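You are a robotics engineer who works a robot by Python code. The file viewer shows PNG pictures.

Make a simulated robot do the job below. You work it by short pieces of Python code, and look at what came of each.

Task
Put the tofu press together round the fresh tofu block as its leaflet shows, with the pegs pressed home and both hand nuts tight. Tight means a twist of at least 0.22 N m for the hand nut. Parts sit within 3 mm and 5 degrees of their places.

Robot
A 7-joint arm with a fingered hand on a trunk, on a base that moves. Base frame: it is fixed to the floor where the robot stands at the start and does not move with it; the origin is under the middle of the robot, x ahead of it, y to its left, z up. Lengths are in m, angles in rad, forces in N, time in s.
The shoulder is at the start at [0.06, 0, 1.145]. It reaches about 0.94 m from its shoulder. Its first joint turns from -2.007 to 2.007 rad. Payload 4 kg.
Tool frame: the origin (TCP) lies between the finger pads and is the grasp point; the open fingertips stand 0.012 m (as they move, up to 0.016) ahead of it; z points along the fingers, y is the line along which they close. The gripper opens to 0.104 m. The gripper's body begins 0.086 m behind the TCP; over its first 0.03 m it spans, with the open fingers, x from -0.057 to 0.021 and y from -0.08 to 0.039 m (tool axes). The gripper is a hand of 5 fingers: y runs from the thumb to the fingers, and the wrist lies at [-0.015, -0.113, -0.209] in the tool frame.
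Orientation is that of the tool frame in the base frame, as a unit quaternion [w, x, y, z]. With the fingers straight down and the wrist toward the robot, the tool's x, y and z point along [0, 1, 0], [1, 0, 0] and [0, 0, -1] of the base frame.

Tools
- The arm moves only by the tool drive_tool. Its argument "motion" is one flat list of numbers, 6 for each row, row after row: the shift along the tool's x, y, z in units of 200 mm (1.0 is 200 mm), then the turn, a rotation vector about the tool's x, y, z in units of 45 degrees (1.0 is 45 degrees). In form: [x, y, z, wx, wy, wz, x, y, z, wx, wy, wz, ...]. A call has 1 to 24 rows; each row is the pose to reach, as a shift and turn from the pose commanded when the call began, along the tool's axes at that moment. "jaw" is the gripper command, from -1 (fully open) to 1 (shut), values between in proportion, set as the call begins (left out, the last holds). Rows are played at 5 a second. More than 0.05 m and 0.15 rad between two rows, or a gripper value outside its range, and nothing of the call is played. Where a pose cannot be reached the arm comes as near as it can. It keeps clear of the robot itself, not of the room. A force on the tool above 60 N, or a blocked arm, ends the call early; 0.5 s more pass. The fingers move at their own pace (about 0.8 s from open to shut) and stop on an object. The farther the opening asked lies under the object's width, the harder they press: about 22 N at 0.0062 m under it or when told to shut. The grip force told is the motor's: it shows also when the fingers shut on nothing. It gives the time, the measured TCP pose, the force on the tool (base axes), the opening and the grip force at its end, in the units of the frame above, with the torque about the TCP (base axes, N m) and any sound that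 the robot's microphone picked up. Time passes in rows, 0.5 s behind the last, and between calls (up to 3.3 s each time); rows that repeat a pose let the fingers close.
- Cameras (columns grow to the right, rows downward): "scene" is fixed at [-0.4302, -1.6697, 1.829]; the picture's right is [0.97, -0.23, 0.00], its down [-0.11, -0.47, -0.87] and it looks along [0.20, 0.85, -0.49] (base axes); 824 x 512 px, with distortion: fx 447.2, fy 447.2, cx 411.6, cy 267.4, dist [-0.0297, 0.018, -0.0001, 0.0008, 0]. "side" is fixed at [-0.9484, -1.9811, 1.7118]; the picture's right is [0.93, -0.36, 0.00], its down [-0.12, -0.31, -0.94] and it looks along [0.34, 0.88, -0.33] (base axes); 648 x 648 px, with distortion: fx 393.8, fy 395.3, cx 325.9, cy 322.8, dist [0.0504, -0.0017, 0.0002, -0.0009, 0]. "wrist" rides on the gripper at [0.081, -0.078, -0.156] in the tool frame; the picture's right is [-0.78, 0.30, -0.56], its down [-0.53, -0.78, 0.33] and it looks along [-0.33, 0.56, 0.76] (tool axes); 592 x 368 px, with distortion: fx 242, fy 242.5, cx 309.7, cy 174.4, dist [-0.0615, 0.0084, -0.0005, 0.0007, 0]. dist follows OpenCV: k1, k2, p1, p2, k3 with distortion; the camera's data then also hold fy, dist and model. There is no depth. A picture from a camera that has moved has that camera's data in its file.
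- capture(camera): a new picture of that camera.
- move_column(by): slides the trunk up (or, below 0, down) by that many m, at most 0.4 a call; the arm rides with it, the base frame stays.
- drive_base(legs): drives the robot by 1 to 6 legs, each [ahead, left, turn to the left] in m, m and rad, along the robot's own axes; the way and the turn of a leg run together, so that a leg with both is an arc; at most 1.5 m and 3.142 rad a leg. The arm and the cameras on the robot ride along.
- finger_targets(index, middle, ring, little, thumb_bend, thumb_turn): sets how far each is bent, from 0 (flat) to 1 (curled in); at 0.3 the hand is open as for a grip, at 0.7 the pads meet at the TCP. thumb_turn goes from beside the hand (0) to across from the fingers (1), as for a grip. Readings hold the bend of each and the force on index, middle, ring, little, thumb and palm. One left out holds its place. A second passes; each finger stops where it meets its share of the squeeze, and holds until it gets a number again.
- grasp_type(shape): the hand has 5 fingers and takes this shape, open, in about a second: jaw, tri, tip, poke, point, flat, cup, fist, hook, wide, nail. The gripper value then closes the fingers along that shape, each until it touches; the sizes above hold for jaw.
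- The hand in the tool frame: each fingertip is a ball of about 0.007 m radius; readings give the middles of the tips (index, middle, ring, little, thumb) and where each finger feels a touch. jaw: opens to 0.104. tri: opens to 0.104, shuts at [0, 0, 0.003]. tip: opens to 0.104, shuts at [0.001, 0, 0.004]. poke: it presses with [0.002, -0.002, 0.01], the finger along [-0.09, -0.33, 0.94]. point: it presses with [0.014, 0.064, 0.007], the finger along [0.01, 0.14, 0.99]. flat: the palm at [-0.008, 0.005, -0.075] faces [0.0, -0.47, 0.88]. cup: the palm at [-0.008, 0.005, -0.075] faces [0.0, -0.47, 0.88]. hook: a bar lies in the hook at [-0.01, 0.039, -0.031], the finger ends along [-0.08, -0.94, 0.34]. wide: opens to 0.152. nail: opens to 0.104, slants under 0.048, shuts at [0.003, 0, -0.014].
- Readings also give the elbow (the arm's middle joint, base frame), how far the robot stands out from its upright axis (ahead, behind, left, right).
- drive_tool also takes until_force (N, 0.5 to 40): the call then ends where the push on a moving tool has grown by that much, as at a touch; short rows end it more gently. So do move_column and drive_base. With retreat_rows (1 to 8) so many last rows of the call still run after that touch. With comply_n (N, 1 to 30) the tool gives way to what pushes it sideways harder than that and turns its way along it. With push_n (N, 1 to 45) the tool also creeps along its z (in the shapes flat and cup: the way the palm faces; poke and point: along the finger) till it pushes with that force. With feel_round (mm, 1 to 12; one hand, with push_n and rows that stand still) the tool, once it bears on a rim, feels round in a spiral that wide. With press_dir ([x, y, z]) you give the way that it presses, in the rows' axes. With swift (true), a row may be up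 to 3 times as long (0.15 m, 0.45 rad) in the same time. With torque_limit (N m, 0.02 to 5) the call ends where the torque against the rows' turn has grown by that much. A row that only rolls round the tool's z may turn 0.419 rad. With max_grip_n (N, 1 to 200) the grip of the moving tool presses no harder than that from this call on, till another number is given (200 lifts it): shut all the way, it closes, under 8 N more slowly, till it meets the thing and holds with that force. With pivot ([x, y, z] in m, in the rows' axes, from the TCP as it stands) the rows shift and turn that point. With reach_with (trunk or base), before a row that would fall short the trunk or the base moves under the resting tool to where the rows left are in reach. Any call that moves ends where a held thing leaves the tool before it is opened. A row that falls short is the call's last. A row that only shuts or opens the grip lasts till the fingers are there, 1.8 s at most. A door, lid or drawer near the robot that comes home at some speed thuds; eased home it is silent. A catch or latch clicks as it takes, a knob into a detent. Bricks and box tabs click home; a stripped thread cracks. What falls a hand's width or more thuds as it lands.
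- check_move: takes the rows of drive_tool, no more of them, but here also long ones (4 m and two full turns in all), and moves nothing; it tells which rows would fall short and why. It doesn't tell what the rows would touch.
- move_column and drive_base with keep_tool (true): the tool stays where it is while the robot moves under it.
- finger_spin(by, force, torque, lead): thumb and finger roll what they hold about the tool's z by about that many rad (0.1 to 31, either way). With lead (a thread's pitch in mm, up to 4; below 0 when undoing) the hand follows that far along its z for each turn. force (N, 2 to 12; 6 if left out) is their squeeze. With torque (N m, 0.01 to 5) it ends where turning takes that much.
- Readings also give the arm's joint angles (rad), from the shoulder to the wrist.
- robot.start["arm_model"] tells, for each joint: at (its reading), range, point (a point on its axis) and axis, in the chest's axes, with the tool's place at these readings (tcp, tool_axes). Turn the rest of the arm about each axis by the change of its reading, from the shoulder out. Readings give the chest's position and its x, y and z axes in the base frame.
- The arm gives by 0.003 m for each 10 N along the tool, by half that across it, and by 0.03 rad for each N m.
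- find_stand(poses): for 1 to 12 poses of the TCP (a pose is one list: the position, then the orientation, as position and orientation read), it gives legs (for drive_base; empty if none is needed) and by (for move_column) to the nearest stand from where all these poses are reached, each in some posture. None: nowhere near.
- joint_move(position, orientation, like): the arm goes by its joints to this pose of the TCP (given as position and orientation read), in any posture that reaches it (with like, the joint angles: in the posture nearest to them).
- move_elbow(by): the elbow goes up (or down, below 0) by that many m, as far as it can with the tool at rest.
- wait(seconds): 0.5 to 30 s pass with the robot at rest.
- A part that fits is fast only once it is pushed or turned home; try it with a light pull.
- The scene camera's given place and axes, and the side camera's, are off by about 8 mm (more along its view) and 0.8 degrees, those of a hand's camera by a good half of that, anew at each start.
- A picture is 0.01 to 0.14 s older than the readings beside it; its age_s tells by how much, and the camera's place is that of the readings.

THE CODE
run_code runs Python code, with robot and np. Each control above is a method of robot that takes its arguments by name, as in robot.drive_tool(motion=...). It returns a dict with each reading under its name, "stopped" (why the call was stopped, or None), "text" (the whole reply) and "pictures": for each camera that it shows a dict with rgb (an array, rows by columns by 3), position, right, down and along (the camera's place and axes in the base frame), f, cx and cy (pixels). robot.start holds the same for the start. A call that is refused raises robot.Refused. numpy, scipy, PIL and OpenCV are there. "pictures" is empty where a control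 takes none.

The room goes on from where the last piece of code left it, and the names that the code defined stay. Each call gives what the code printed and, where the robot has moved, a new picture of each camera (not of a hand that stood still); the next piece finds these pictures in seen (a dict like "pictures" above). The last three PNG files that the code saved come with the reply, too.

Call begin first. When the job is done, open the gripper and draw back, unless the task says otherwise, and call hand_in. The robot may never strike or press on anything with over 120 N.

Request:
begin()

```text
The code runs in /workdir/runs/start0.
t: 0.0
position: [0.2076, -0.3685, 1.1233]
orientation: [0.0, 0.707, 0.707, 0.0]
ft_force: [0.4, -0.3, 1.0]
ft_torque: [0.0, 0.0, 0.01]
opening: 0.1036
gripper_force: 0.1
shape: jaw
bend: [0.3, 0.3, 0.3, 0.3, 0.3, 0.97]
finger forces: [0.1, 0.0, 0.1, 0.0, 0.1, 0.0]
fingertips: [[0.0065, 0.058, 0.0036], [-0.0104, 0.0586, 0.0049], [-0.0285, 0.0591, -0.0007], [-0.0433, 0.0577, -0.0185], [-0.0003, -0.0592, 0.0023]]
joint angles: [1.599, 0.204, 0.131, 1.829, 0.686, 1.141, -1.777]
elbow: [0.0578, -0.0724, 1.4891]
trunk travel left (down, up): [-0.725, 0.265]
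robot x, y, heading: [0.0019, -0.0005, -0.003]
stands out: [0.283, 0.276, 0.276, 0.43]
chest position: [-0.0, 0.0003, 1.1457]
chest axes: [[1.0, 0.0, -0.0001], [0.0, 1.0, 0.0004], [0.0001, -0.0004, 1.0]]
at 0 s; pictures: scene, wrist, side
```

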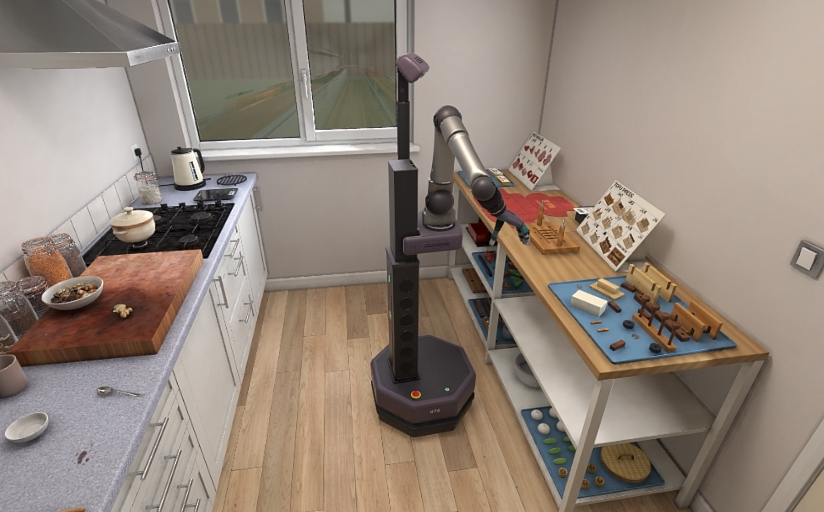

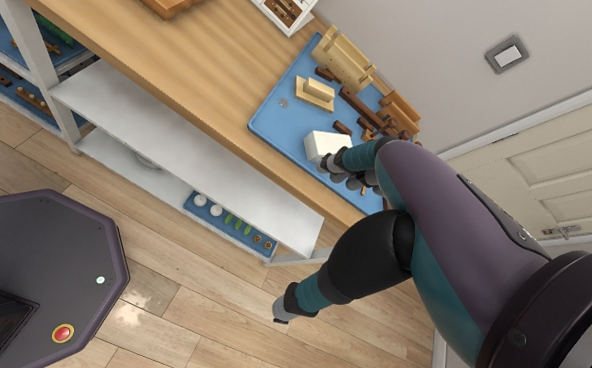

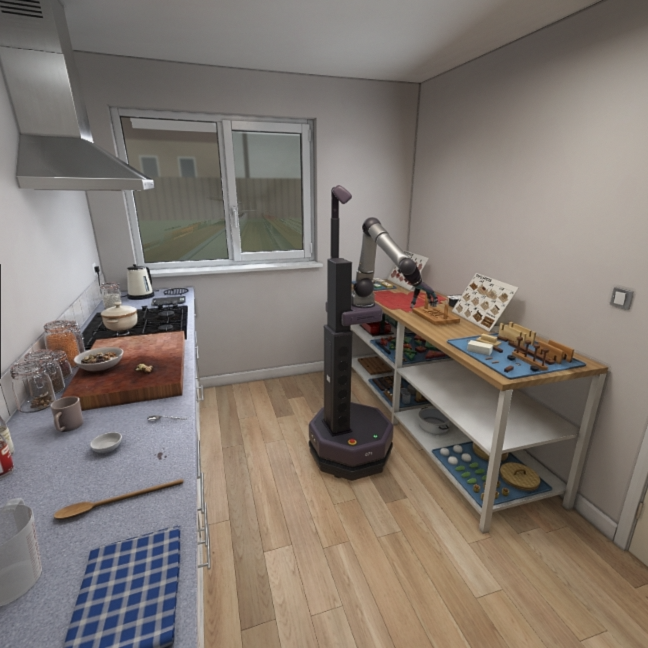

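```python
import numpy as np, cv2, json
from PIL import Image
s=robot.start
for k,v in s.items():
    if k=='pictures':
        for c,p in v.items():
            print(c,{kk:(vv if kk!='rgb' else vv.shape) for kk,vv in p.items()})
    else: print(k,':',v)
im=s['pictures']['scene']['rgb']
Image.fromarray(im[160:380,490:780]).resize((1450,1100),Image.LANCZOS).save('a.png')
import os; print(os.getcwd(), os.listdir('.'))
```

```text
stopped : None
text : t: 0.0
position: [0.2076, -0.3685, 1.1233]
orientation: [0.0, 0.707, 0.707, 0.0]
ft_force: [0.4, -0.3, 1.0]
ft_torque: [0.0, 0.0, 0.01]
opening: 0.1036
gripper_force: 0.1
shape: jaw
bend: [0.3, 0.3, 0.3, 0.3, 0.3, 0.97]
finger forces: [0.1, 0.0, 0.1, 0.0, 0.1, 0.0]
fingertips: [[0.0065, 0.058, 0.0036], [-0.0104, 0.0586, 0.0049], [-0.0285, 0.0591, -0.0007], [-0.0433, 0.0577, -0.0185], [-0.0003, -0.0592, 0.0023]]
joint angles: [1.599, 0.204, 0.131, 1.829, 0.686, 1.141, -1.777]
elbow: [0.0578, -0.0724, 1.4891]
trunk travel left (down, up): [-0.725, 0.265]
robot x, y, heading: [0.0019, -0.0005, -0.003]
stands out: [0.283, 0.276, 0.276, 0.43]
chest position: [-0.0, 0.0003, 1.1457]
chest axes: [[1.0, 0.0, -0.0001], [0.0, 1.0, 0.0004], [0.0001, -0.0004, 1.0]]
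t : 0.0
position : [0.2076, -0.3685, 1.1233]
orientation : [0.0, 0.707, 0.707, 0.0]
ft_force : [0.4, -0.3, 1.0]
ft_torque : [0.0, 0.0, 0.01]
opening : 0.1036
gripper_force : 0.1
shape : jaw
bend : [0.3, 0.3, 0.3, 0.3, 0.3, 0.97]
finger forces : [0.1, 0.0, 0.1, 0.0, 0.1, 0.0]
fingertips : [[0.0065, 0.058, 0.0036], [-0.0104, 0.0586, 0.0049], [-0.0285, 0.0591, -0.0007], [-0.0433, 0.0577, -0.0185], [-0.0003, -0.0592, 0.0023]]
joint angles : [1.599, 0.204, 0.131, 1.829, 0.686, 1.141, -1.777]
elbow : [0.0578, -0.0724, 1.4891]
trunk travel left (down, up) : [-0.725, 0.265]
robot x, y, heading : [0.0019, -0.0005, -0.003]
stands out : [0.283, 0.276, 0.276, 0.43]
chest position : [-0.0, 0.0003, 1.1457]
chest axes : [[1.0, 0.0, -0.0001], [0.0, 1.0, 0.0004], [0.0001, -0.0004, 1.0]]
scene {'position': array([-0.4302, -1.6697,  1.829 ]), 'right': array([ 0.9741, -0.2261,  0.    ]), 'down': array([-0.1101, -0.4744, -0.8734]), 'along': array([ 0.1975,  0.8508, -0.487 ]), 'f': 447.2, 'cx': 411.6, 'cy': 267.4, 'fy': 447.2, 'dist': array([-0.0297,  0.018 , -0.0001,  0.0008,  0.    ]), 'model': 'radial', 'age_s': 0.129, 'rgb': (512, 824, 3)}
wrist {'position': array([ 0.1291, -0.2877,  1.2781]), 'right': array([ 0.297 , -0.7768,  0.5554]), 'down': array([-0.7779, -0.5342, -0.331 ]), 'along': array([ 0.5537, -0.3338, -0.7628]), 'f': 242.0, 'cx': 309.7, 'cy': 174.4, 'fy': 242.5, 'dist': array([-0.0615,  0.0084, -0.0005,  0.0007,  0.    ]), 'model': 'radial', 'age_s': 0.04, 'rgb': (368, 592, 3)}
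side {'position': array([-0.9484, -1.9811,  1.7118]), 'right': array([ 0.9313, -0.3643,  0.    ]), 'down': array([-0.1212, -0.3098, -0.943 ]), 'along': array([ 0.3436,  0.8782, -0.3327]), 'f': 393.8, 'cx': 325.9, 'cy': 322.8, 'fy': 395.3, 'dist': array([ 0.0504, -0.0017,  0.0002, -0.0009,  0.    ]), 'model': 'radial', 'age_s': 0.072, 'rgb': (648, 648, 3)}
arm_model : {'at': [1.5989, 0.20385, 0.1309, 1.82876, 0.68626, 1.14232, -1.77657], 'range': [[-1.95477, 1.95477], [-0.31416, 2.70526], [-2.56563, 2.56563], [0.03491, 2.6529], [-2.86234, 2.86234], [-2.00713, 2.00713], [-3.00197, 3.00197]], 'point': [[0.0599, 0.0004, -0.0999], [0.0598, 0.0005, 0.0001], [0.0592, -0.0207, 0.103], [0.0578, -0.0702, 0.3429], [0.0691, -0.17, 0.2932], [0.0932, -0.3819, 0.1876], [0.1353, -0.3819, 0.1317]], 'axis': [[0.0001, -0.0004, -1.0], [0.9996, -0.0281, 0.0002], [-0.0058, -0.202, 0.9794], [0.9946, 0.0999, 0.0265], [0.1013, -0.8905, -0.4436], [0.7826, -0.204, 0.5882], [0.6008, -0.0001, -0.7994]], 'slides': [False, False, False, False, False, False, False], 'tcp': [0.2064, -0.3669, -0.0217], 'tool_axes': [[-0.0002, 1.0, -0.0003], [1.0, 0.0002, -0.0013], [-0.0013, -0.0003, -1.0]]}
/workdir/runs/start0 ['now.json', '.link', '.new', 'a.png', '.mark', '.shown', 'printed.txt', 'pics']
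at 0 s; pictures: a.png
```

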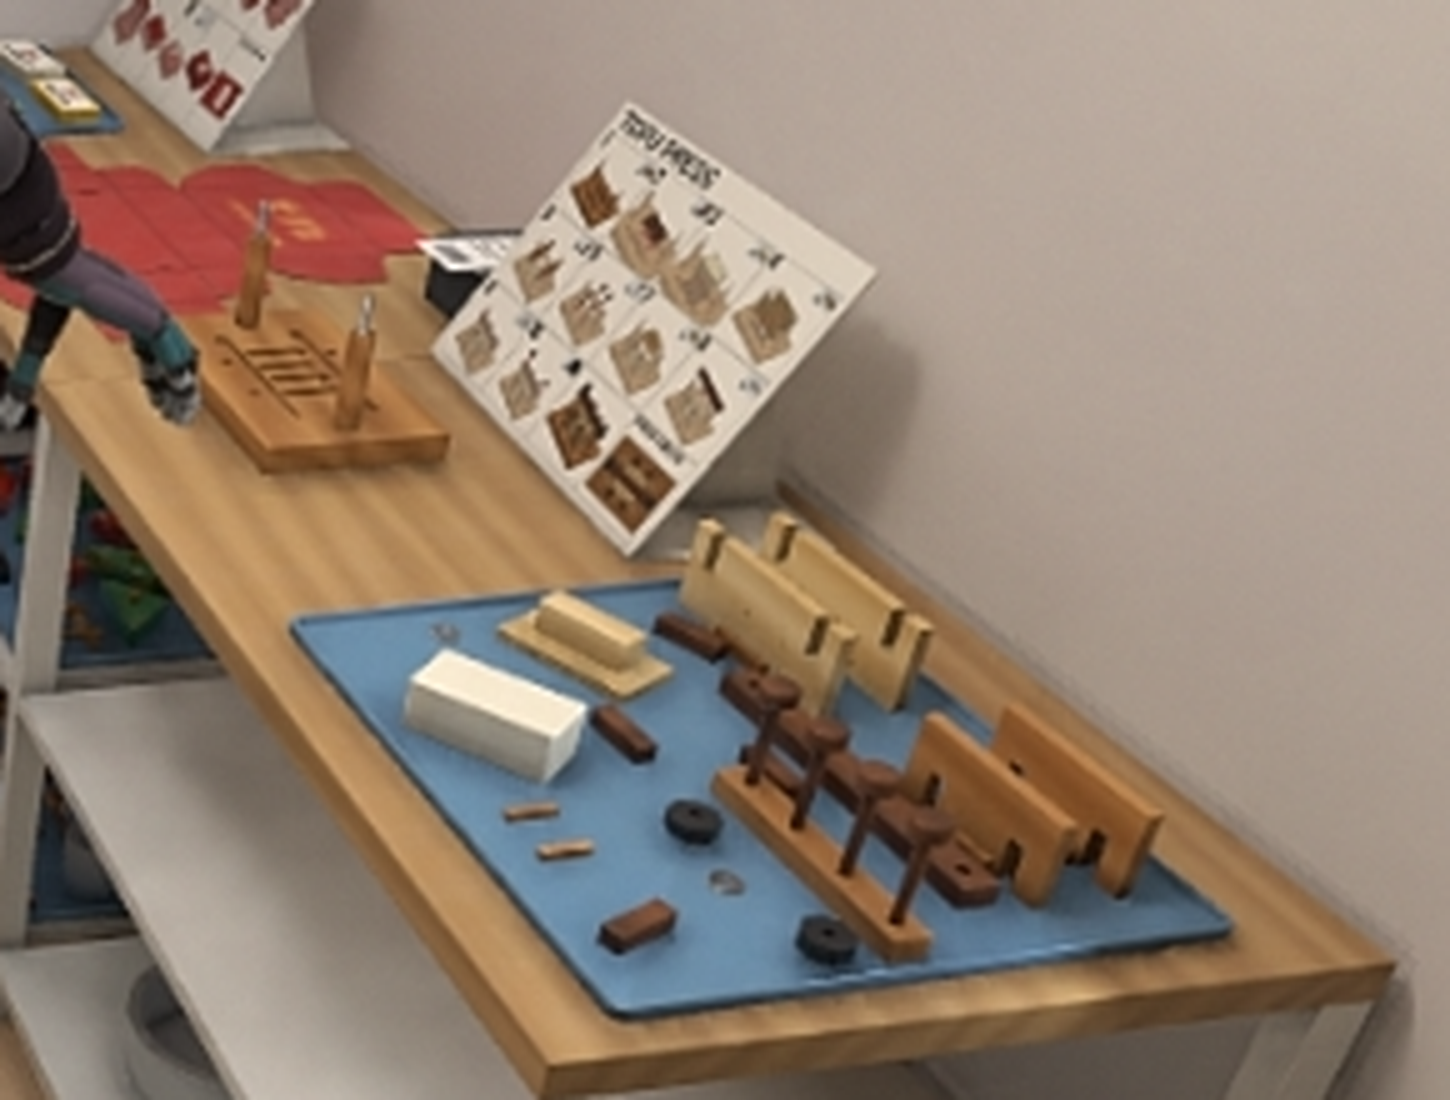

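```python
import time
lib = r'''
import numpy as np, cv2, time, pickle
from PIL import Image, ImageDraw
from scipy.spatial.transform import Rotation as Rot, Slerp
np.set_printoptions(precision=4, suppress=True, linewidth=160)
def q2R(q): return Rot.from_quat([q[1],q[2],q[3],q[0]]).as_matrix()
def R2q(R):
    q=Rot.from_matrix(R).as_quat(); return [float(q[3]),float(q[0]),float(q[1]),float(q[2])]
def camR(p):
    M=np.array([p['right'],p['down'],p['along']],float).T
    U,_,Vt=np.linalg.svd(M); return U@Vt
def camK(p): return np.array([[p['f'],0,p['cx']],[0,p.get('fy',p['f']),p['cy']],[0,0,1.]])
def ray(p,uv):
    n=cv2.undistortPointsIter(np.array([[uv]],float),camK(p),np.array(p['dist'],float),None,None,(3,50,1e-9))[0,0]
    d=camR(p)@np.array([n[0],n[1],1.]); return np.array(p['position'],float), d/np.linalg.norm(d)
def onz(p,uv,z):
    o,d=ray(p,uv); return o+d*(z-o[2])/d[2]
def proj(p,X):
    X=np.atleast_2d(np.array(X,float)); Xc=(X-np.array(p['position']))@camR(p)
    x=Xc[:,0]/Xc[:,2]; y=Xc[:,1]/Xc[:,2]; k1,k2,p1,p2,k3=p['dist']
    r2=x*x+y*y; f=1+k1*r2+k2*r2*r2+k3*r2**3
    xd=x*f+2*p1*x*y+p2*(r2+2*x*x); yd=y*f+p1*(r2+2*y*y)+2*p2*x*y
    return np.c_[p['f']*xd+p['cx'],p.get('fy',p['f'])*yd+p['cy']]
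def tri(obs):
    A=np.zeros((3,3));b=np.zeros(3)
    for p,uv in obs:
        o,d=ray(p,uv); M=np.eye(3)-np.outer(d,d); A+=M;b+=M@o
    X=np.linalg.solve(A,b)
    return X,[float(np.linalg.norm(proj(p,X)[0]-np.array(uv))) for p,uv in obs]
def crop(p,box,s,name,grid=0,pts=None):
    im=p['rgb'] if isinstance(p,dict) else p
    x0,y0,x1,y1=box
    I=Image.fromarray(im).crop(box).resize(((x1-x0)*s,(y1-y0)*s),Image.BICUBIC)
    d=ImageDraw.Draw(I)
    if grid:
        for x in range((x0//grid+1)*grid,x1,grid):
            X=(x-x0+.5)*s; d.line([(X,0),(X,8)],fill=(255,0,0)); d.text((X+2,8),str(x),fill=(255,0,0))
        for y in range((y0//grid+1)*grid,y1,grid):
            Y=(y-y0+.5)*s; d.line([(0,Y),(8,Y)],fill=(255,0,0)); d.text((10,Y-5),str(y),fill=(255,0,0))
    if pts is not None:
        for u,v in pts:
            X=(u-x0+.5)*s;Y=(v-y0+.5)*s; d.line([(X-4,Y),(X+4,Y)],fill=(0,255,0)); d.line([(X,Y-4),(X,Y+4)],fill=(0,255,0))
    if name: I.save(name)
    return I
'''
open('lib.py','w').write(lib); exec(lib)
S=robot.start['pictures']
crop(S['side'],(390,240,630,400),6,'a.png',grid=20)
crop(S['scene'],(490,160,780,390),5,'b.png',grid=20)
```

```text
at 0 s; pictures: a.png, b.png
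```

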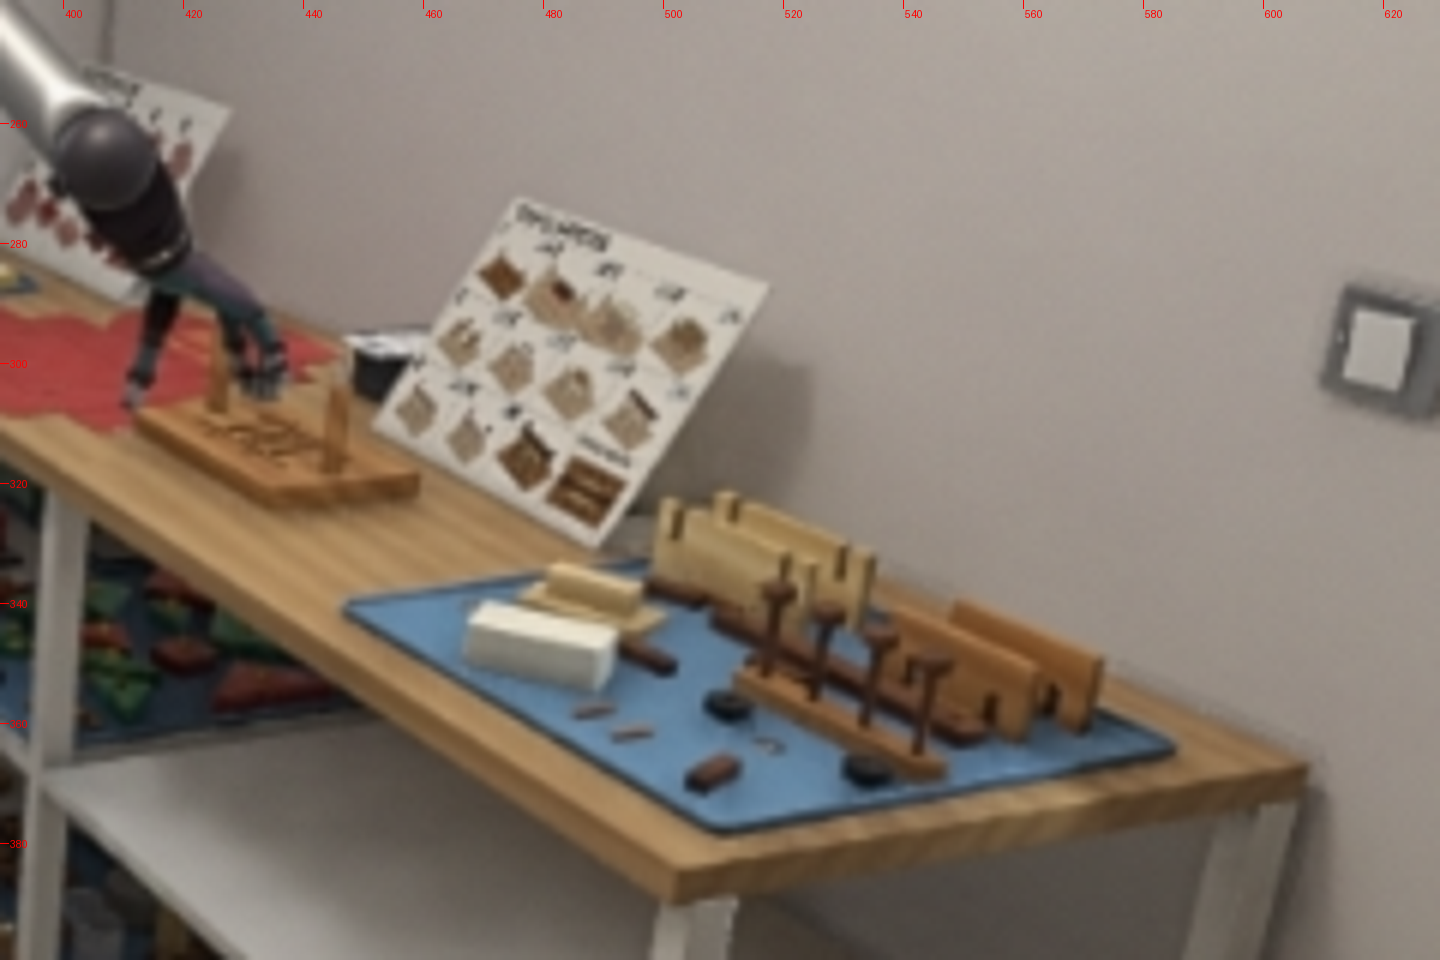

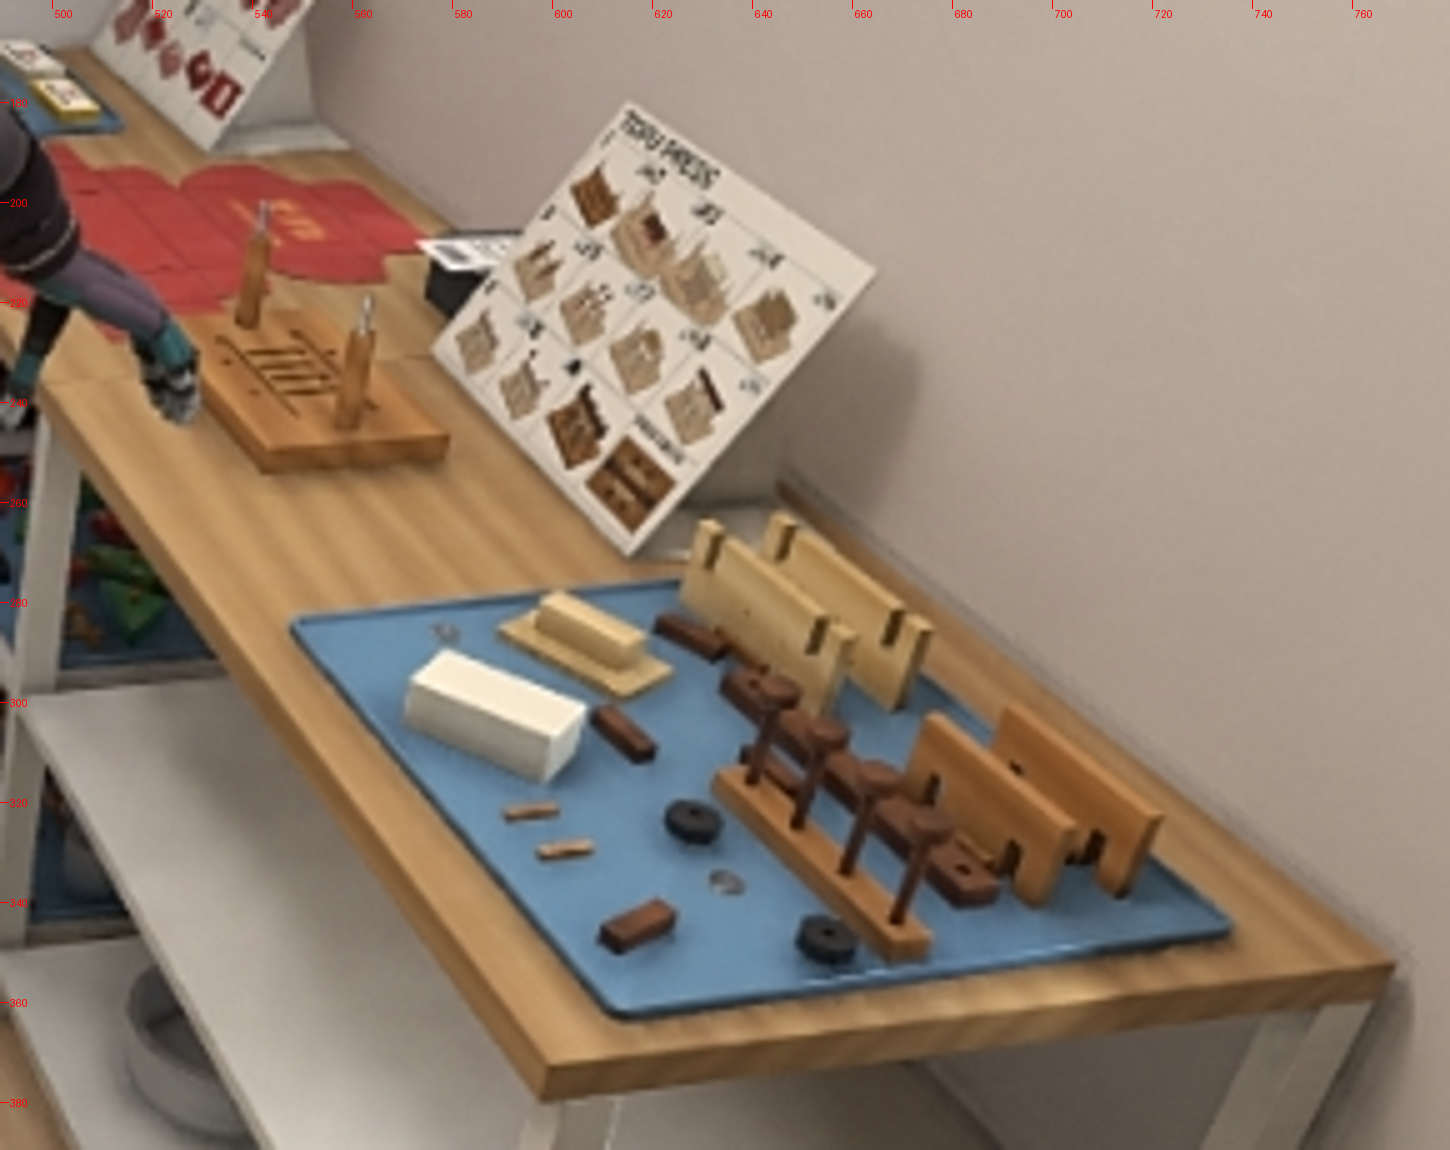

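```python
def sc(X,Y): return (490+X/5-.5,160+Y/5-.5)
def sd(X,Y): return (390+X/6-.5,240+Y/6-.5)
P={'leafTL':((628,100),(514,197)),'leafTR':((877,270),(771,285)),'leafBR':((629,556),(595,548)),'leafBL':((433,350),(372,427)),
'tabFR':((545,1068),(675,872)),'tabBR':((1394,964),(1308,765)),'matFL':((290,622),(343,605)),'matFR':((615,1018),(720,832)),'matBR':((1233,928),(1178,745)),
'baseFR':((265,452),(272,486)),'baseBR':((449,433),(420,473)),'tofu':((445,650),(485,602))}
for k,(a,b) in P.items():
    print(k,*tri([(S['scene'],sc(*a)),(S['side'],sd(*b))]))
print(tri([(S['scene'],sc(290,622)),(S['side'],sd(343,605)),(S['wrist'],(247,127))]))
print(tri([(S['scene'],sc(445,632)),(S['wrist'],(283,103))]))
```

```text
leafTL [1.1463 0.3237 1.0831] [0.18650155232454202, 0.13505328912505932]
leafTR [ 1.0394 -0.1753  1.0982] [0.08463870484018937, 0.05981760873382452]
leafBR [ 0.8782 -0.1554  0.8237] [0.16305922274623774, 0.11932226777826144]
leafBL [0.9763 0.3329 0.8032] [0.48997489442133335, 0.3649011439965039]
tabFR [ 0.4026 -0.7513  0.8335] [1.0795840990553058, 0.7701971507588528]
tabBR [ 1.0334 -0.7902  0.8321] [0.010423960401247512, 0.007133418239721849]
matFL [ 0.5028 -0.2203  0.8403] [0.9830679567079097, 0.7202720484636422]
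matFR [ 0.4634 -0.7322  0.847 ] [1.001186056797918, 0.71265251790888]
matBR [ 0.936 -0.748  0.848] [0.17448316460250393, 0.12103936973600714]
baseFR [0.607  0.0375 0.8655] [0.2372971482590917, 0.17470035540233017]
baseBR [0.8245 0.0634 0.8469] [0.7466051939975481, 0.5501835233741778]
tofu [ 0.5689 -0.3399  0.8773] [0.5581516384051394, 0.404333226887602]
(array([ 0.439 , -0.3003,  0.8838]), [4.234479337468036, 1.1531196714141363, 6.250268763010588])
(array([ 0.5552, -0.3374,  0.8853]), [3.541083357825492, 6.097763996357737])
at 0 s; pictures: none, as the robot has not moved
```

```python
lib2 = r'''
G={'last':None,'pics':{}, 'log':[]}
RD=np.array([[0,1,0],[1,0,0],[0,0,-1.]]).T
def Rz(d): return Rot.from_euler('z',d,degrees=True).as_matrix()
def Rx(d): return Rot.from_euler('x',d,degrees=True).as_matrix()
def Ry(d): return Rot.from_euler('y',d,degrees=True).as_matrix()
def upd(r):
    G['last']=r; return r
def cur():
    r=G['last']; return np.array(r['position'],float), q2R(r['orientation'])
def brief(r=None,tag=''):
    r=r or G['last']
    ex=[l for l in r['text'].split('\n') if not l.split(':')[0] in ('t','position','orientation','ft_force','ft_torque','opening','gripper_force','shape','bend','finger forces','fingertips','joint angles','elbow','trunk travel left (down, up)','robot x, y, heading','stands out','chest position','chest axes')]
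    print(tag,'t',r['t'],'p',r['position'],'F',r['ft_force'],'T',r['ft_torque'],'op',r['opening'],'gf',r['gripper_force'],'ff',r['finger forces'],'stop',r['stopped'],'|',' ; '.join(ex))
def rows_for(poses,p0,R0):
    m=[]
    for p,R in poses:
        m+=list(R0.T@(np.array(p)-p0)/0.2)+list(Rot.from_matrix(R0.T@R).as_rotvec()/(np.pi/4))
    return [float(x) for x in m]
def interp(p0,R0,p1,R1,step=0.04,astep=0.13):
    rv=Rot.from_matrix(R0.T@R1).as_rotvec()
    n=max(1,int(np.ceil(np.linalg.norm(p1-p0)/step-1e-9)),int(np.ceil(np.linalg.norm(rv)/astep-1e-9)))
    return [(p0+(p1-p0)*i/n, R0@Rot.from_rotvec(rv*i/n).as_matrix()) for i in range(1,n+1)]
def check(p,R):
    p0,R0=cur()
    r=robot.check_move(motion=rows_for([(p,R)],p0,R0)); return r['text'] if isinstance(r,dict) else r
def goto(p=None,R=None,step=0.04,astep=0.13,hold=0,quiet=False,**kw):
    p0,R0=cur()
    p=p0 if p is None else np.array(p,float); R=R0 if R is None else R
    while True:
        p0,R0=cur()
        L=interp(p0,R0,p,R,step,astep)
        more=len(L)+hold>24
        L=L[:min(24,len(L)-1)] if more else L+[L[-1]]*hold
        r=upd(robot.drive_tool(motion=rows_for(L,p0,R0),**kw))
        if r['stopped'] or not more: break
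        if np.linalg.norm(np.array(r['position'])-L[-1][0])>0.02: break
    if not quiet: brief(r)
    return r
def snap(name,cam='wrist'):
    r=robot.capture(camera=cam)
    p=r['pictures'][cam] if 'pictures' in r else r
    p=dict(p); p['tcp']=np.array(r.get('position',G['last']['position'])); p['q']=r.get('orientation',G['last']['orientation'])
    for k in ('fingertips','opening','robot x, y, heading','joint angles'):
        p[k]=r.get(k,G['last'].get(k))
    G['pics'][name]=p
    pickle.dump(p,open('store/%s.pkl'%name,'wb'))
    return p
CAMP=np.array([0.081,-0.078,-0.156])
'''
open('lib2.py','w').write(lib2); exec(lib2)
import os; os.makedirs('store',exist_ok=True)
upd(robot.start)
p0,R0=cur()
CAMR=R0.T@camR(S['wrist']); print(CAMR, R0.T@(S['wrist']['position']-p0))
print(check(np.array([0.5,0.0,1.25]),RD))
print(check(np.array([0.4,-0.3,1.25]),RD))
r=robot.capture(camera='wrist'); print(r.keys()); print(r['text'])
```

```text
[[-0.7767 -0.5341 -0.3338]
 [ 0.297  -0.7779  0.5538]
 [-0.5554  0.331   0.7629]] [ 0.0808 -0.0785 -0.1548]
every row is in reach
fingertips at the last pose, as now bent (base frame): [[0.557, 0.007, 1.246], [0.558, -0.01, 1.245], [0.558, -0.027, 1.249], [0.556, -0.042, 1.268], [0.44, 0.001, 1.247]]
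every row is in reach
fingertips at the last pose, as now bent (base frame): [[0.457, -0.293, 1.246], [0.458, -0.31, 1.245], [0.458, -0.327, 1.249], [0.456, -0.342, 1.268], [0.34, -0.299, 1.247]]
dict_keys(['stopped', 'text', 'taken', 'pictures'])
taken
at 0 s; pictures: scene, wrist, side
```

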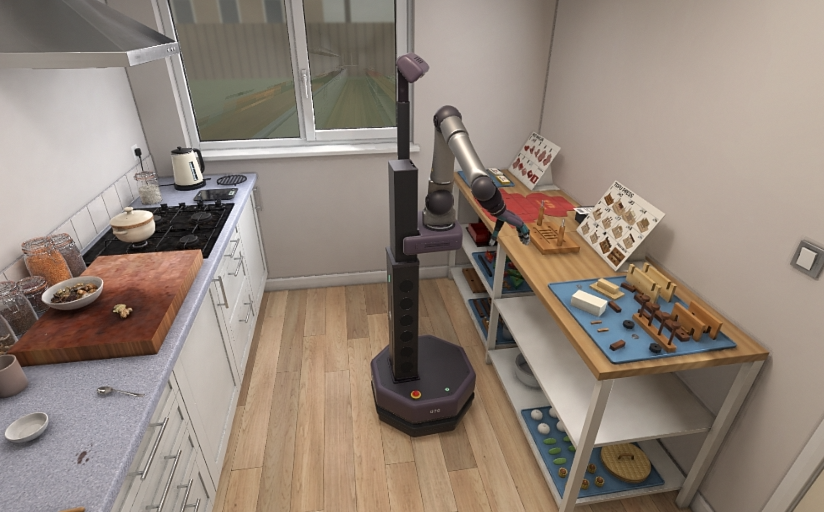

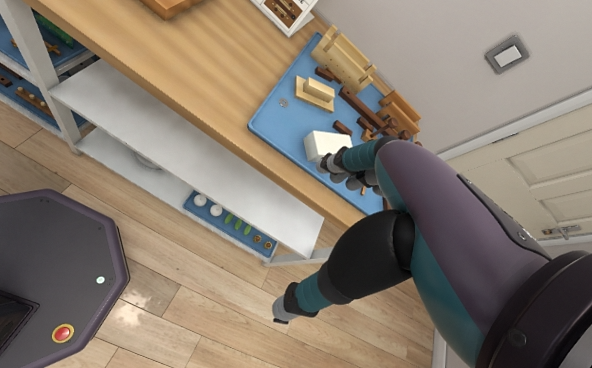

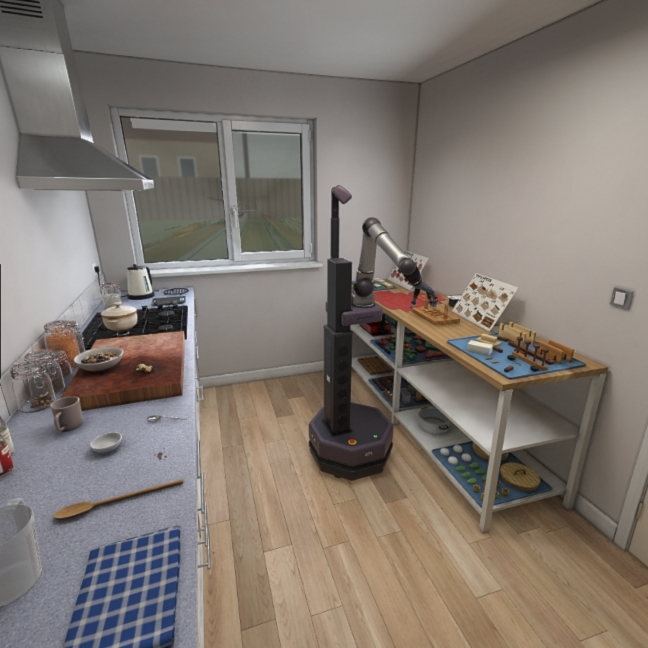

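```python
goto([0.3,-0.33,1.22],RD)
goto([0.5,-0.35,1.2],RD); a=snap('o1')
goto([0.55,-0.1,1.2],RD); b=snap('o2')
goto([0.55,0.1,1.2],RD); c=snap('o3')
print(G['last']['text'])
crop(a,(0,0,592,368),2,'a.png',grid=50);crop(b,(0,0,592,368),2,'b.png',grid=50);crop(c,(0,0,592,368),2,'c.png',grid=50)
```

```text
t 1.5 p [0.2988, -0.3277, 1.2201] F [-0.1, 0.1, 0.2] T [0.0, -0.02, 0.01] op 0.1036 gf 0.2 ff [0.0, 0.1, 0.0, 0.1, 0.0, 0.0] stop None | joints allow a turn about the tool's z of: [3.142, -1.571]
 t 4.0 p [0.4994, -0.351, 1.1998] F [-0.1, 0.5, 0.8] T [0.03, 0.02, 0.0] op 0.1037 gf 0.1 ff [0.0, 0.0, 0.0, 0.0, 0.1, 0.0] stop None | joints allow a turn about the tool's z of: [2.618, -1.222]
 t 6.8 p [0.5494, -0.1019, 1.2026] F [-0.2, 0.1, 0.1] T [-0.03, -0.02, -0.01] op 0.1037 gf 0.0 ff [0.0, 0.0, 0.1, 0.1, 0.1, 0.0] stop None | joints allow a turn about the tool's z of: [2.443, -2.094]
 t 8.7 p [0.5525, 0.1014, 1.1986] F [-0.1, -0.8, 0.3] T [0.0, 0.03, 0.0] op 0.1037 gf 0.1 ff [0.0, 0.1, 0.0, 0.0, 0.0, 0.0] stop None | joints allow a turn about the tool's z of: [1.92, -2.443]
t: 8.7
position: [0.5525, 0.1014, 1.1986]
orientation: [0.0, 0.707, 0.707, -0.001]
ft_force: [-0.1, -0.8, 0.3]
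ft_torque: [0.0, 0.03, 0.0]
opening: 0.1037
gripper_force: 0.1
shape: jaw
bend: [0.3, 0.3, 0.3, 0.3, 0.3, 0.97]
finger forces: [0.0, 0.1, 0.0, 0.0, 0.0, 0.0]
fingertips: [[0.0065, 0.058, 0.0036], [-0.0104, 0.0586, 0.0049], [-0.0285, 0.0591, -0.0007], [-0.0433, 0.0577, -0.0185], [-0.0003, -0.0592, 0.0023]]
joint angles: [0.195, 0.147, 0.468, 1.679, -0.326, 0.723, 0.426]
elbow: [0.1094, -0.0106, 1.4908]
joints allow a turn about the tool's z of: [1.92, -2.443]
trunk travel left (down, up): [-0.725, 0.265]
robot x, y, heading: [0.0019, -0.0005, -0.003]
stands out: [0.627, 0.276, 0.276, 0.276]
chest position: [0.0011, 0.0012, 1.1458]
chest axes: [[1.0, 0.0, -0.001], [0.0, 1.0, -0.0007], [0.001, 0.0007, 1.0]]
at 9 s; pictures: scene, wrist, side, a.png, b.png, c.png
```

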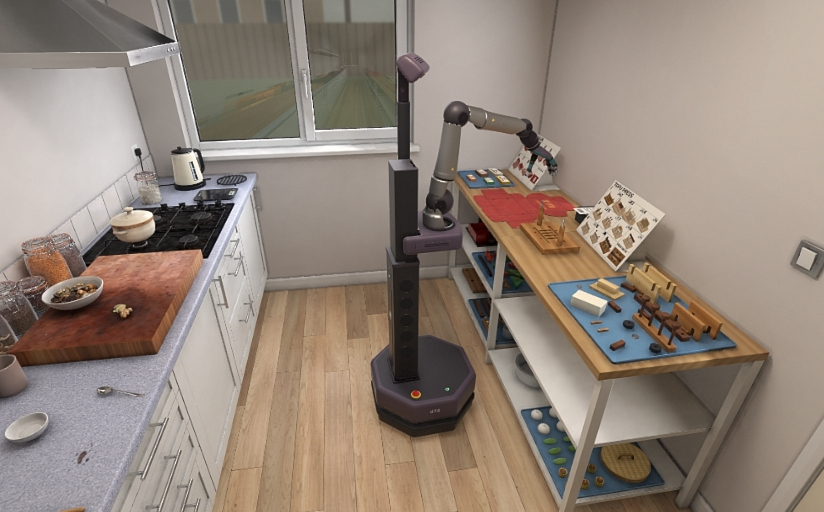

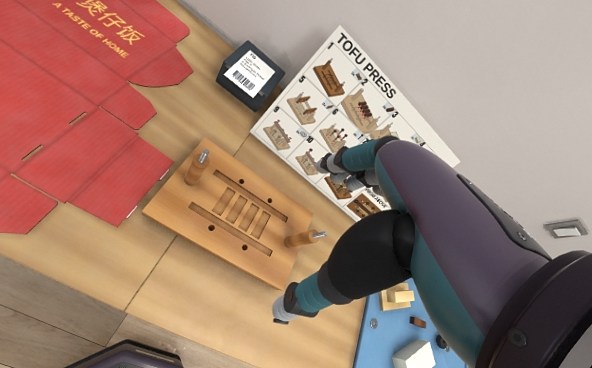

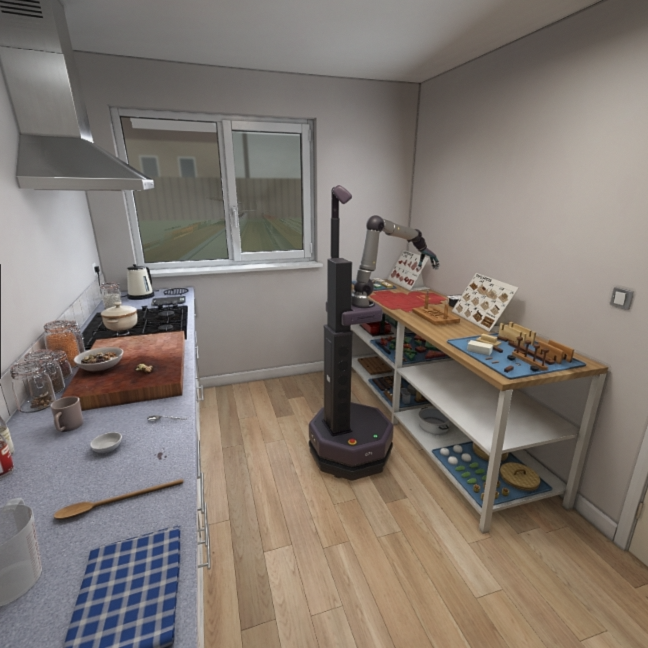

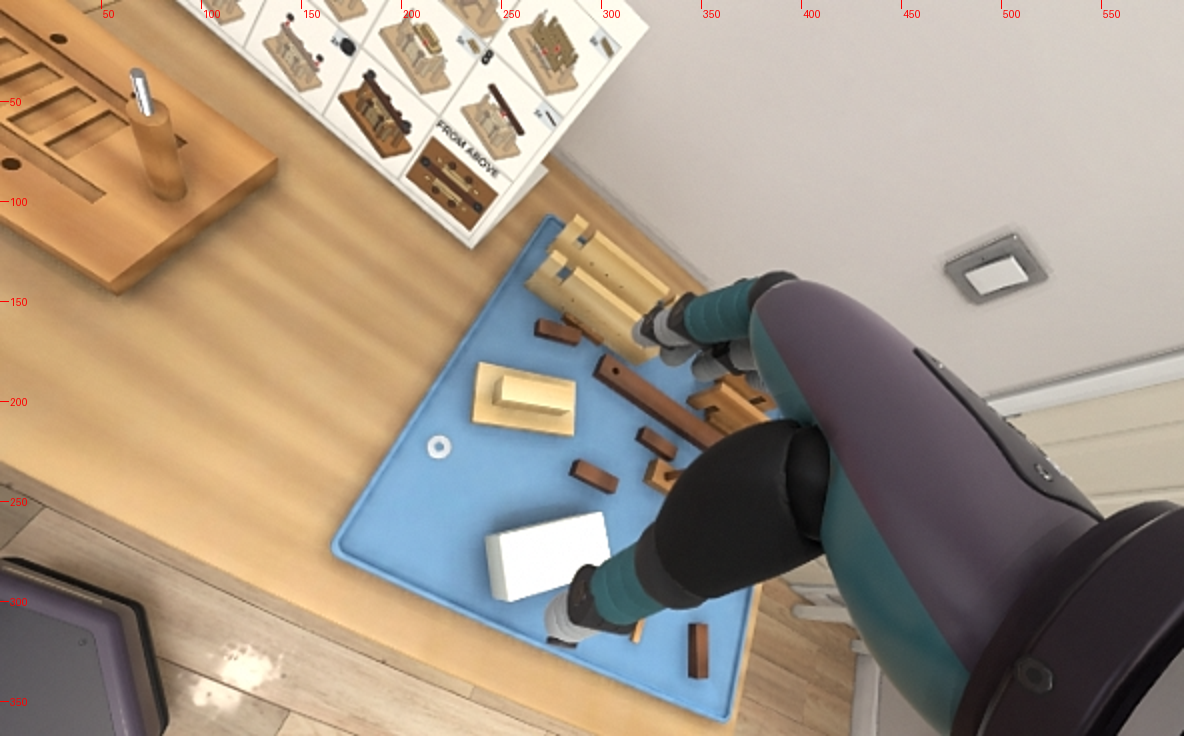

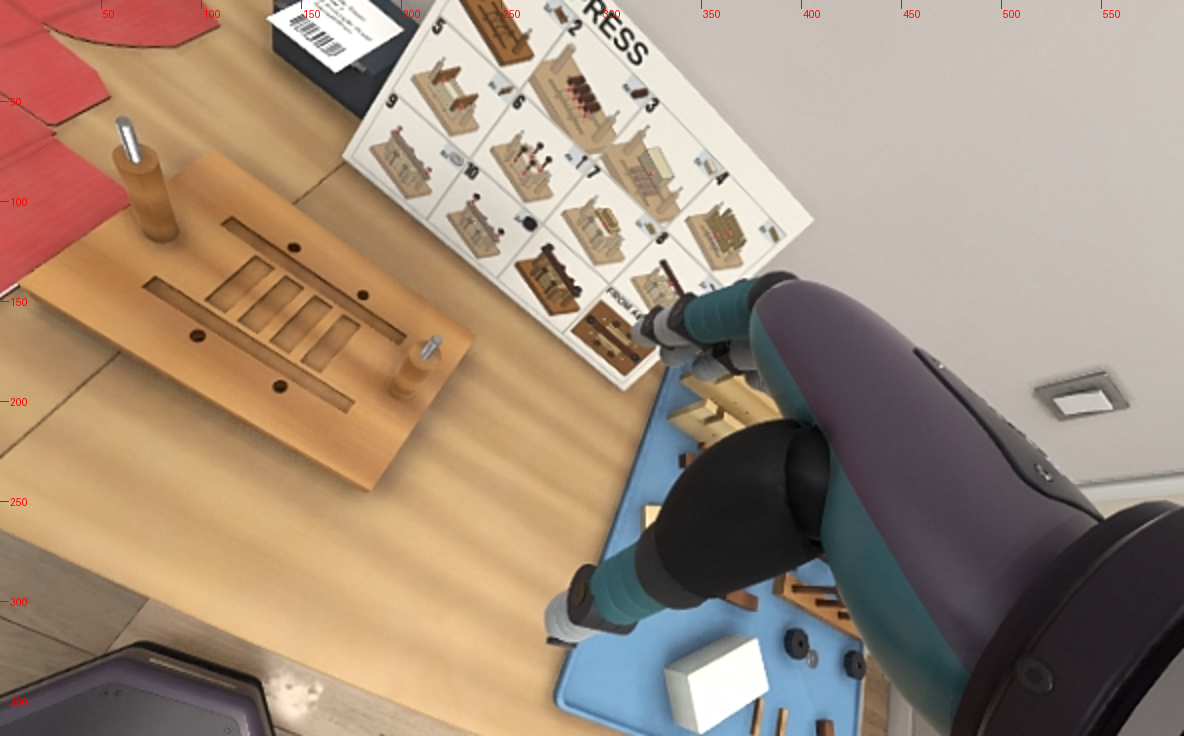

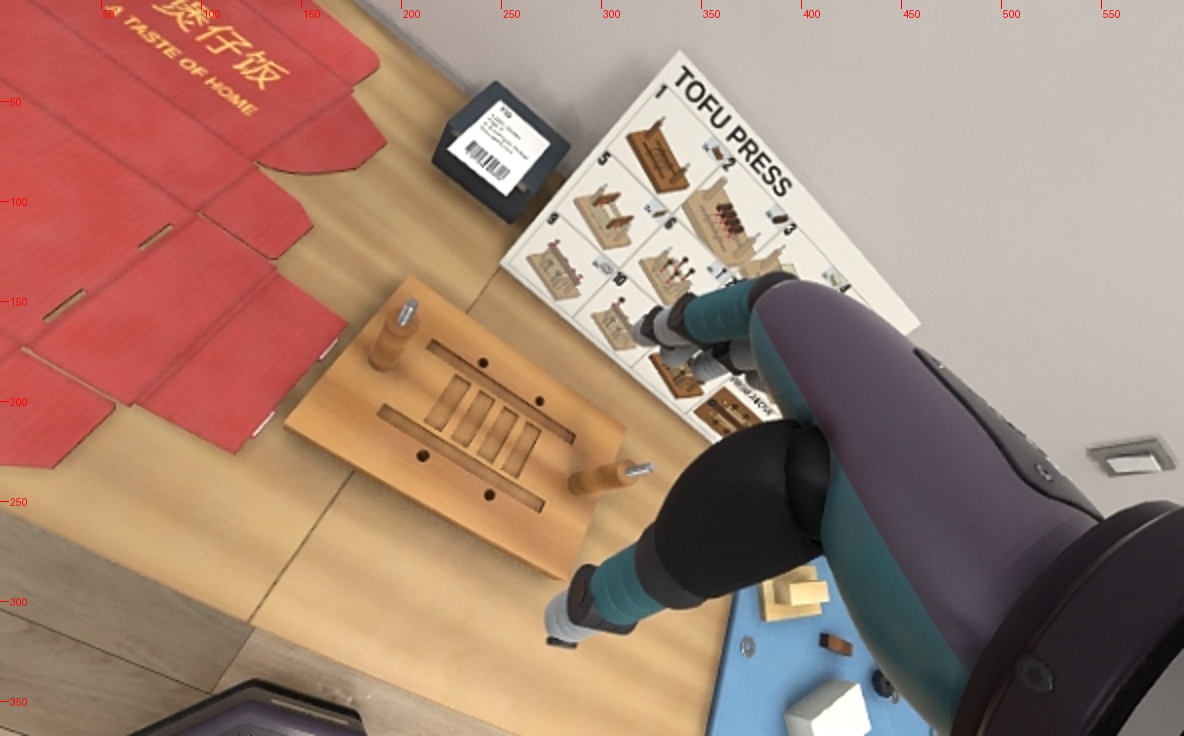

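```python
def h(X,Y): return (X/2-.5,Y/2-.5)
o1,o2,o3=[G['pics'][k] for k in ('o1','o2','o3')]
print('BL',tri([(o2,h(342,157)),(o3,h(499,263)),(S['scene'],sc(433,350))]))
print('BR',tri([(o1,h(471,249)),(o2,h(624,390)),(S['scene'],sc(629,556))]))
print('TR',tri([(o1,h(649,27)),(o2,h(814,220)),(o3,h(921,323)),(S['scene'],sc(877,270))]))
print('TL',tri([(o3,h(680,50)),(S['scene'],sc(628,100))]))
print('rodR',tri([(o1,h(137,72)),(o2,h(436,340)),(o3,h(649,468))]))
print('rodL',tri([(o2,h(123,121)),(o3,h(411,303))]))
print('holeFR',tri([(o1,h(11,164)),(o2,h(280,386)),(o3,h(489,495))]))
print('holeBR',tri([(o1,h(58,39)),(o2,h(363,295)),(o3,h(539,401))]))
print('holeFL',tri([(o2,h(198,336)),(o3,h(423,456))]))
print('holeBL',tri([(o2,h(294,247)),(o3,h(483,362))]))
print('washer',tri([(o1,h(439,447)),(o3,h(747,647))]))
print('matFL',tri([(o1,h(335,550)),(o2,h(557,700))]))
```

```text
BL (array([0.8261, 0.1517, 0.8878]), [5.428746950653464, 5.140277907373288, 4.606883846371062])
BR (array([ 0.7734, -0.2584,  0.8844]), [4.38607759791723, 3.029402600337854, 4.082154687137331])
TR (array([ 0.9287, -0.2786,  1.132 ]), [4.118155410797846, 3.2460762606353737, 2.4983156351268003, 5.087491489458554])
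TL (array([0.9916, 0.1374, 1.1387]), [9.082962894381447, 3.563949029539215])
rodR (array([ 0.6289, -0.0289,  1.02  ]), [0.7224376080185115, 0.7173094632405419, 0.3397576583937543])
rodL (array([0.6435, 0.2013, 1.0193]), [0.08716839813044239, 0.07507004427058205])
holeFR (array([0.5793, 0.0527, 0.8907]), [1.194177859471399, 0.39604577156218146, 0.5745307465745386])
holeBR (array([0.658 , 0.0547, 0.9552]), [10.024908726375307, 12.155214872569447, 5.925353400026873])
holeFL (array([0.5843, 0.1241, 0.8893]), [0.300366610910317, 0.26026474803438165])
holeBL (array([0.6954, 0.1187, 0.8902]), [0.31583176464460466, 0.2815402405879887])
washer (array([ 0.5568, -0.3403,  0.8647]), [0.6225991552887904, 0.491717034698614])
matFL (array([ 0.4395, -0.3058,  0.864 ]), [0.974728927760513, 0.8532131329985155])
at 9 s; pictures: none, as the robot has not moved
```

```python
lib3 = r'''
G['cmd']=None
def upd(r,cmd=None):
    G['last']=r; G['cmd']=cmd; return r
def meas():
    r=G['last']; return np.array(r['position'],float), q2R(r['orientation'])
def cur():
    return (G['cmd'][0].copy(),G['cmd'][1].copy()) if G['cmd'] is not None else meas()
def brief(r=None,tag=''):
    r=r or G['last']
    ex=[l for l in r['text'].split('\n') if not l.split(':')[0] in ('t','position','orientation','ft_force','ft_torque','opening','gripper_force','shape','bend','finger forces','fingertips','joint angles','elbow','trunk travel left (down, up)','robot x, y, heading','stands out','chest position','chest axes',"joints allow a turn about the tool's z of")]
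    print(tag,'t',r['t'],'p',r['position'],'F',r['ft_force'],'T',r['ft_torque'],'op',r['opening'],'gf',r['gripper_force'],'ff',r['finger forces'],'|',' ; '.join(ex))
def play(L,quiet=False,**kw):
    p0,R0=cur()
    r=robot.drive_tool(motion=rows_for(L,p0,R0),**kw)
    ok=(not r['stopped']) and not any(k in kw for k in ('push_n','comply_n','feel_round')) and np.linalg.norm(np.array(r['position'])-L[-1][0])<0.012
    upd(r,(np.array(L[-1][0],float),L[-1][1]) if ok else None)
    G['log'].append((r['t'],L[-1],r['position'],r['orientation'],r['joint angles'],r['chest position'],r['chest axes'],r['ft_force'],ok))
    if not quiet: brief(r)
    return r
def goto(p=None,R=None,step=0.04,astep=0.13,hold=0,quiet=False,**kw):
    p0,R0=cur()
    p=p0 if p is None else np.array(p,float); R=R0 if R is None else R
    while True:
        p0,R0=cur()
        L=interp(p0,R0,p,R,step,astep)
        more=len(L)+hold>24
        L=L[:min(24,len(L)-1)] if more else L+[L[-1]]*hold
        r=play(L,quiet=True,**kw)
        if r['stopped'] or not more or G['cmd'] is None: break
    if not quiet or r['stopped']: brief(r)
    return r
def keep(r,quiet=False):
    upd(r,G['cmd'])
    if not quiet: brief(r)
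    return r
def snap(name,cam='wrist'):
    r=robot.capture(camera=cam)
    p=dict(r['pictures'][cam]); p['tcp']=np.array(G['last']['position']); p['q']=G['last']['orientation']; p['cmd']=G['cmd']
    for k in ('fingertips','opening','robot x, y, heading','joint angles','chest position','chest axes','t'):
        p[k]=G['last'].get(k)
    G['pics'][name]=p
    pickle.dump(p,open('store/%s.pkl'%name,'wb'))
    return p
def rectify(p,O,U,V,w,hh,res):
    # O origin (top left), U right, V down (unit vectors)
    nx,ny=int(round(w/res)),int(round(hh/res))
    a,b=np.meshgrid(np.arange(nx)*res,np.arange(ny)*res)
    X=np.array(O)+a.reshape(-1,1)*np.array(U)+b.reshape(-1,1)*np.array(V)
    uv=proj(p,X).astype(np.float32)
    Xc=(X-np.array(p['position']))@camR(p)
    bad=(Xc[:,2]<=0.01)|(np.hypot(Xc[:,0],Xc[:,1])>1.9*Xc[:,2]); uv[bad]=-100
    return cv2.remap(p['rgb'],uv[:,0].reshape(ny,nx),uv[:,1].reshape(ny,nx),cv2.INTER_CUBIC)
'''
open('lib3.py','w').write(lib3); exec(lib3)
BL=tri([(o2,h(342,157)),(o3,h(499,263))])[0]; BR=tri([(o1,h(471,249)),(o2,h(624,390))])[0]; TR=tri([(o1,h(649,27)),(o2,h(814,220)),(o3,h(921,323))])[0]
print(BL,BR,TR)
LU=(BR-BL)/np.linalg.norm(BR-BL); LV=BR-TR; LV-=LU*(LV@LU); LV/=np.linalg.norm(LV); LN=np.cross(LV,LU); print(LU,LV,LN,np.linalg.norm(BR-BL),np.linalg.norm(TR-BR))
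goto([0.65,0.0,1.15],RD,jaw=0.9)
for p in ([0.78,0.0,1.05],[0.77,-0.15,1.05],[0.75,-0.3,1.05]):
    print(LN@(np.array(p)+[0.04,-0.05,-0.01]-BL), check(np.array(p),RD)[:200])
```

```text
[0.8307 0.1571 0.8633] [ 0.7755 -0.2594  0.8672] [ 0.925  -0.2781  1.1267]
[-0.1314 -0.9913  0.0093] [-0.4988  0.058  -0.8648] [-0.8567  0.1183  0.502 ] 0.42019331774085533 0.3000344979671418
 t 10.2 p [0.6493, -0.0004, 1.1494] F [0.4, 0.0, 0.1] T [-0.02, 0.0, 0.01] op 0.0087 gf 0.0 ff [0.0, 0.0, 0.0, 0.0, 0.0, 0.0] | 
0.07339112989519558 every row is in reach
fingertips at the last pose, as now bent (base frame): [[0.79, 0.006, 1.043], [0.79, -0.011, 1.044], [0.79, -0.027, 1.047], [0.793, -0.043, 1.06], [0.765, 0.0, 1.045]]
0.06421411036533045 every row is in reach
fingertips at the last pose, as now bent (base frame): [[0.781, -0.144, 1.044], [0.781, -0.161, 1.045], [0.781, -0.177, 1.048], [0.783, -0.193, 1.061], [0.756, -0.15, 1.045]]
0.0636043321416341 every row is in reach
fingertips at the last pose, as now bent (base frame): [[0.761, -0.294, 1.044], [0.761, -0.311, 1.045], [0.761, -0.327, 1.048], [0.764, -0.343, 1.061], [0.736, -0.3, 1.046]]
at 10 s; pictures: scene, wrist, side
```

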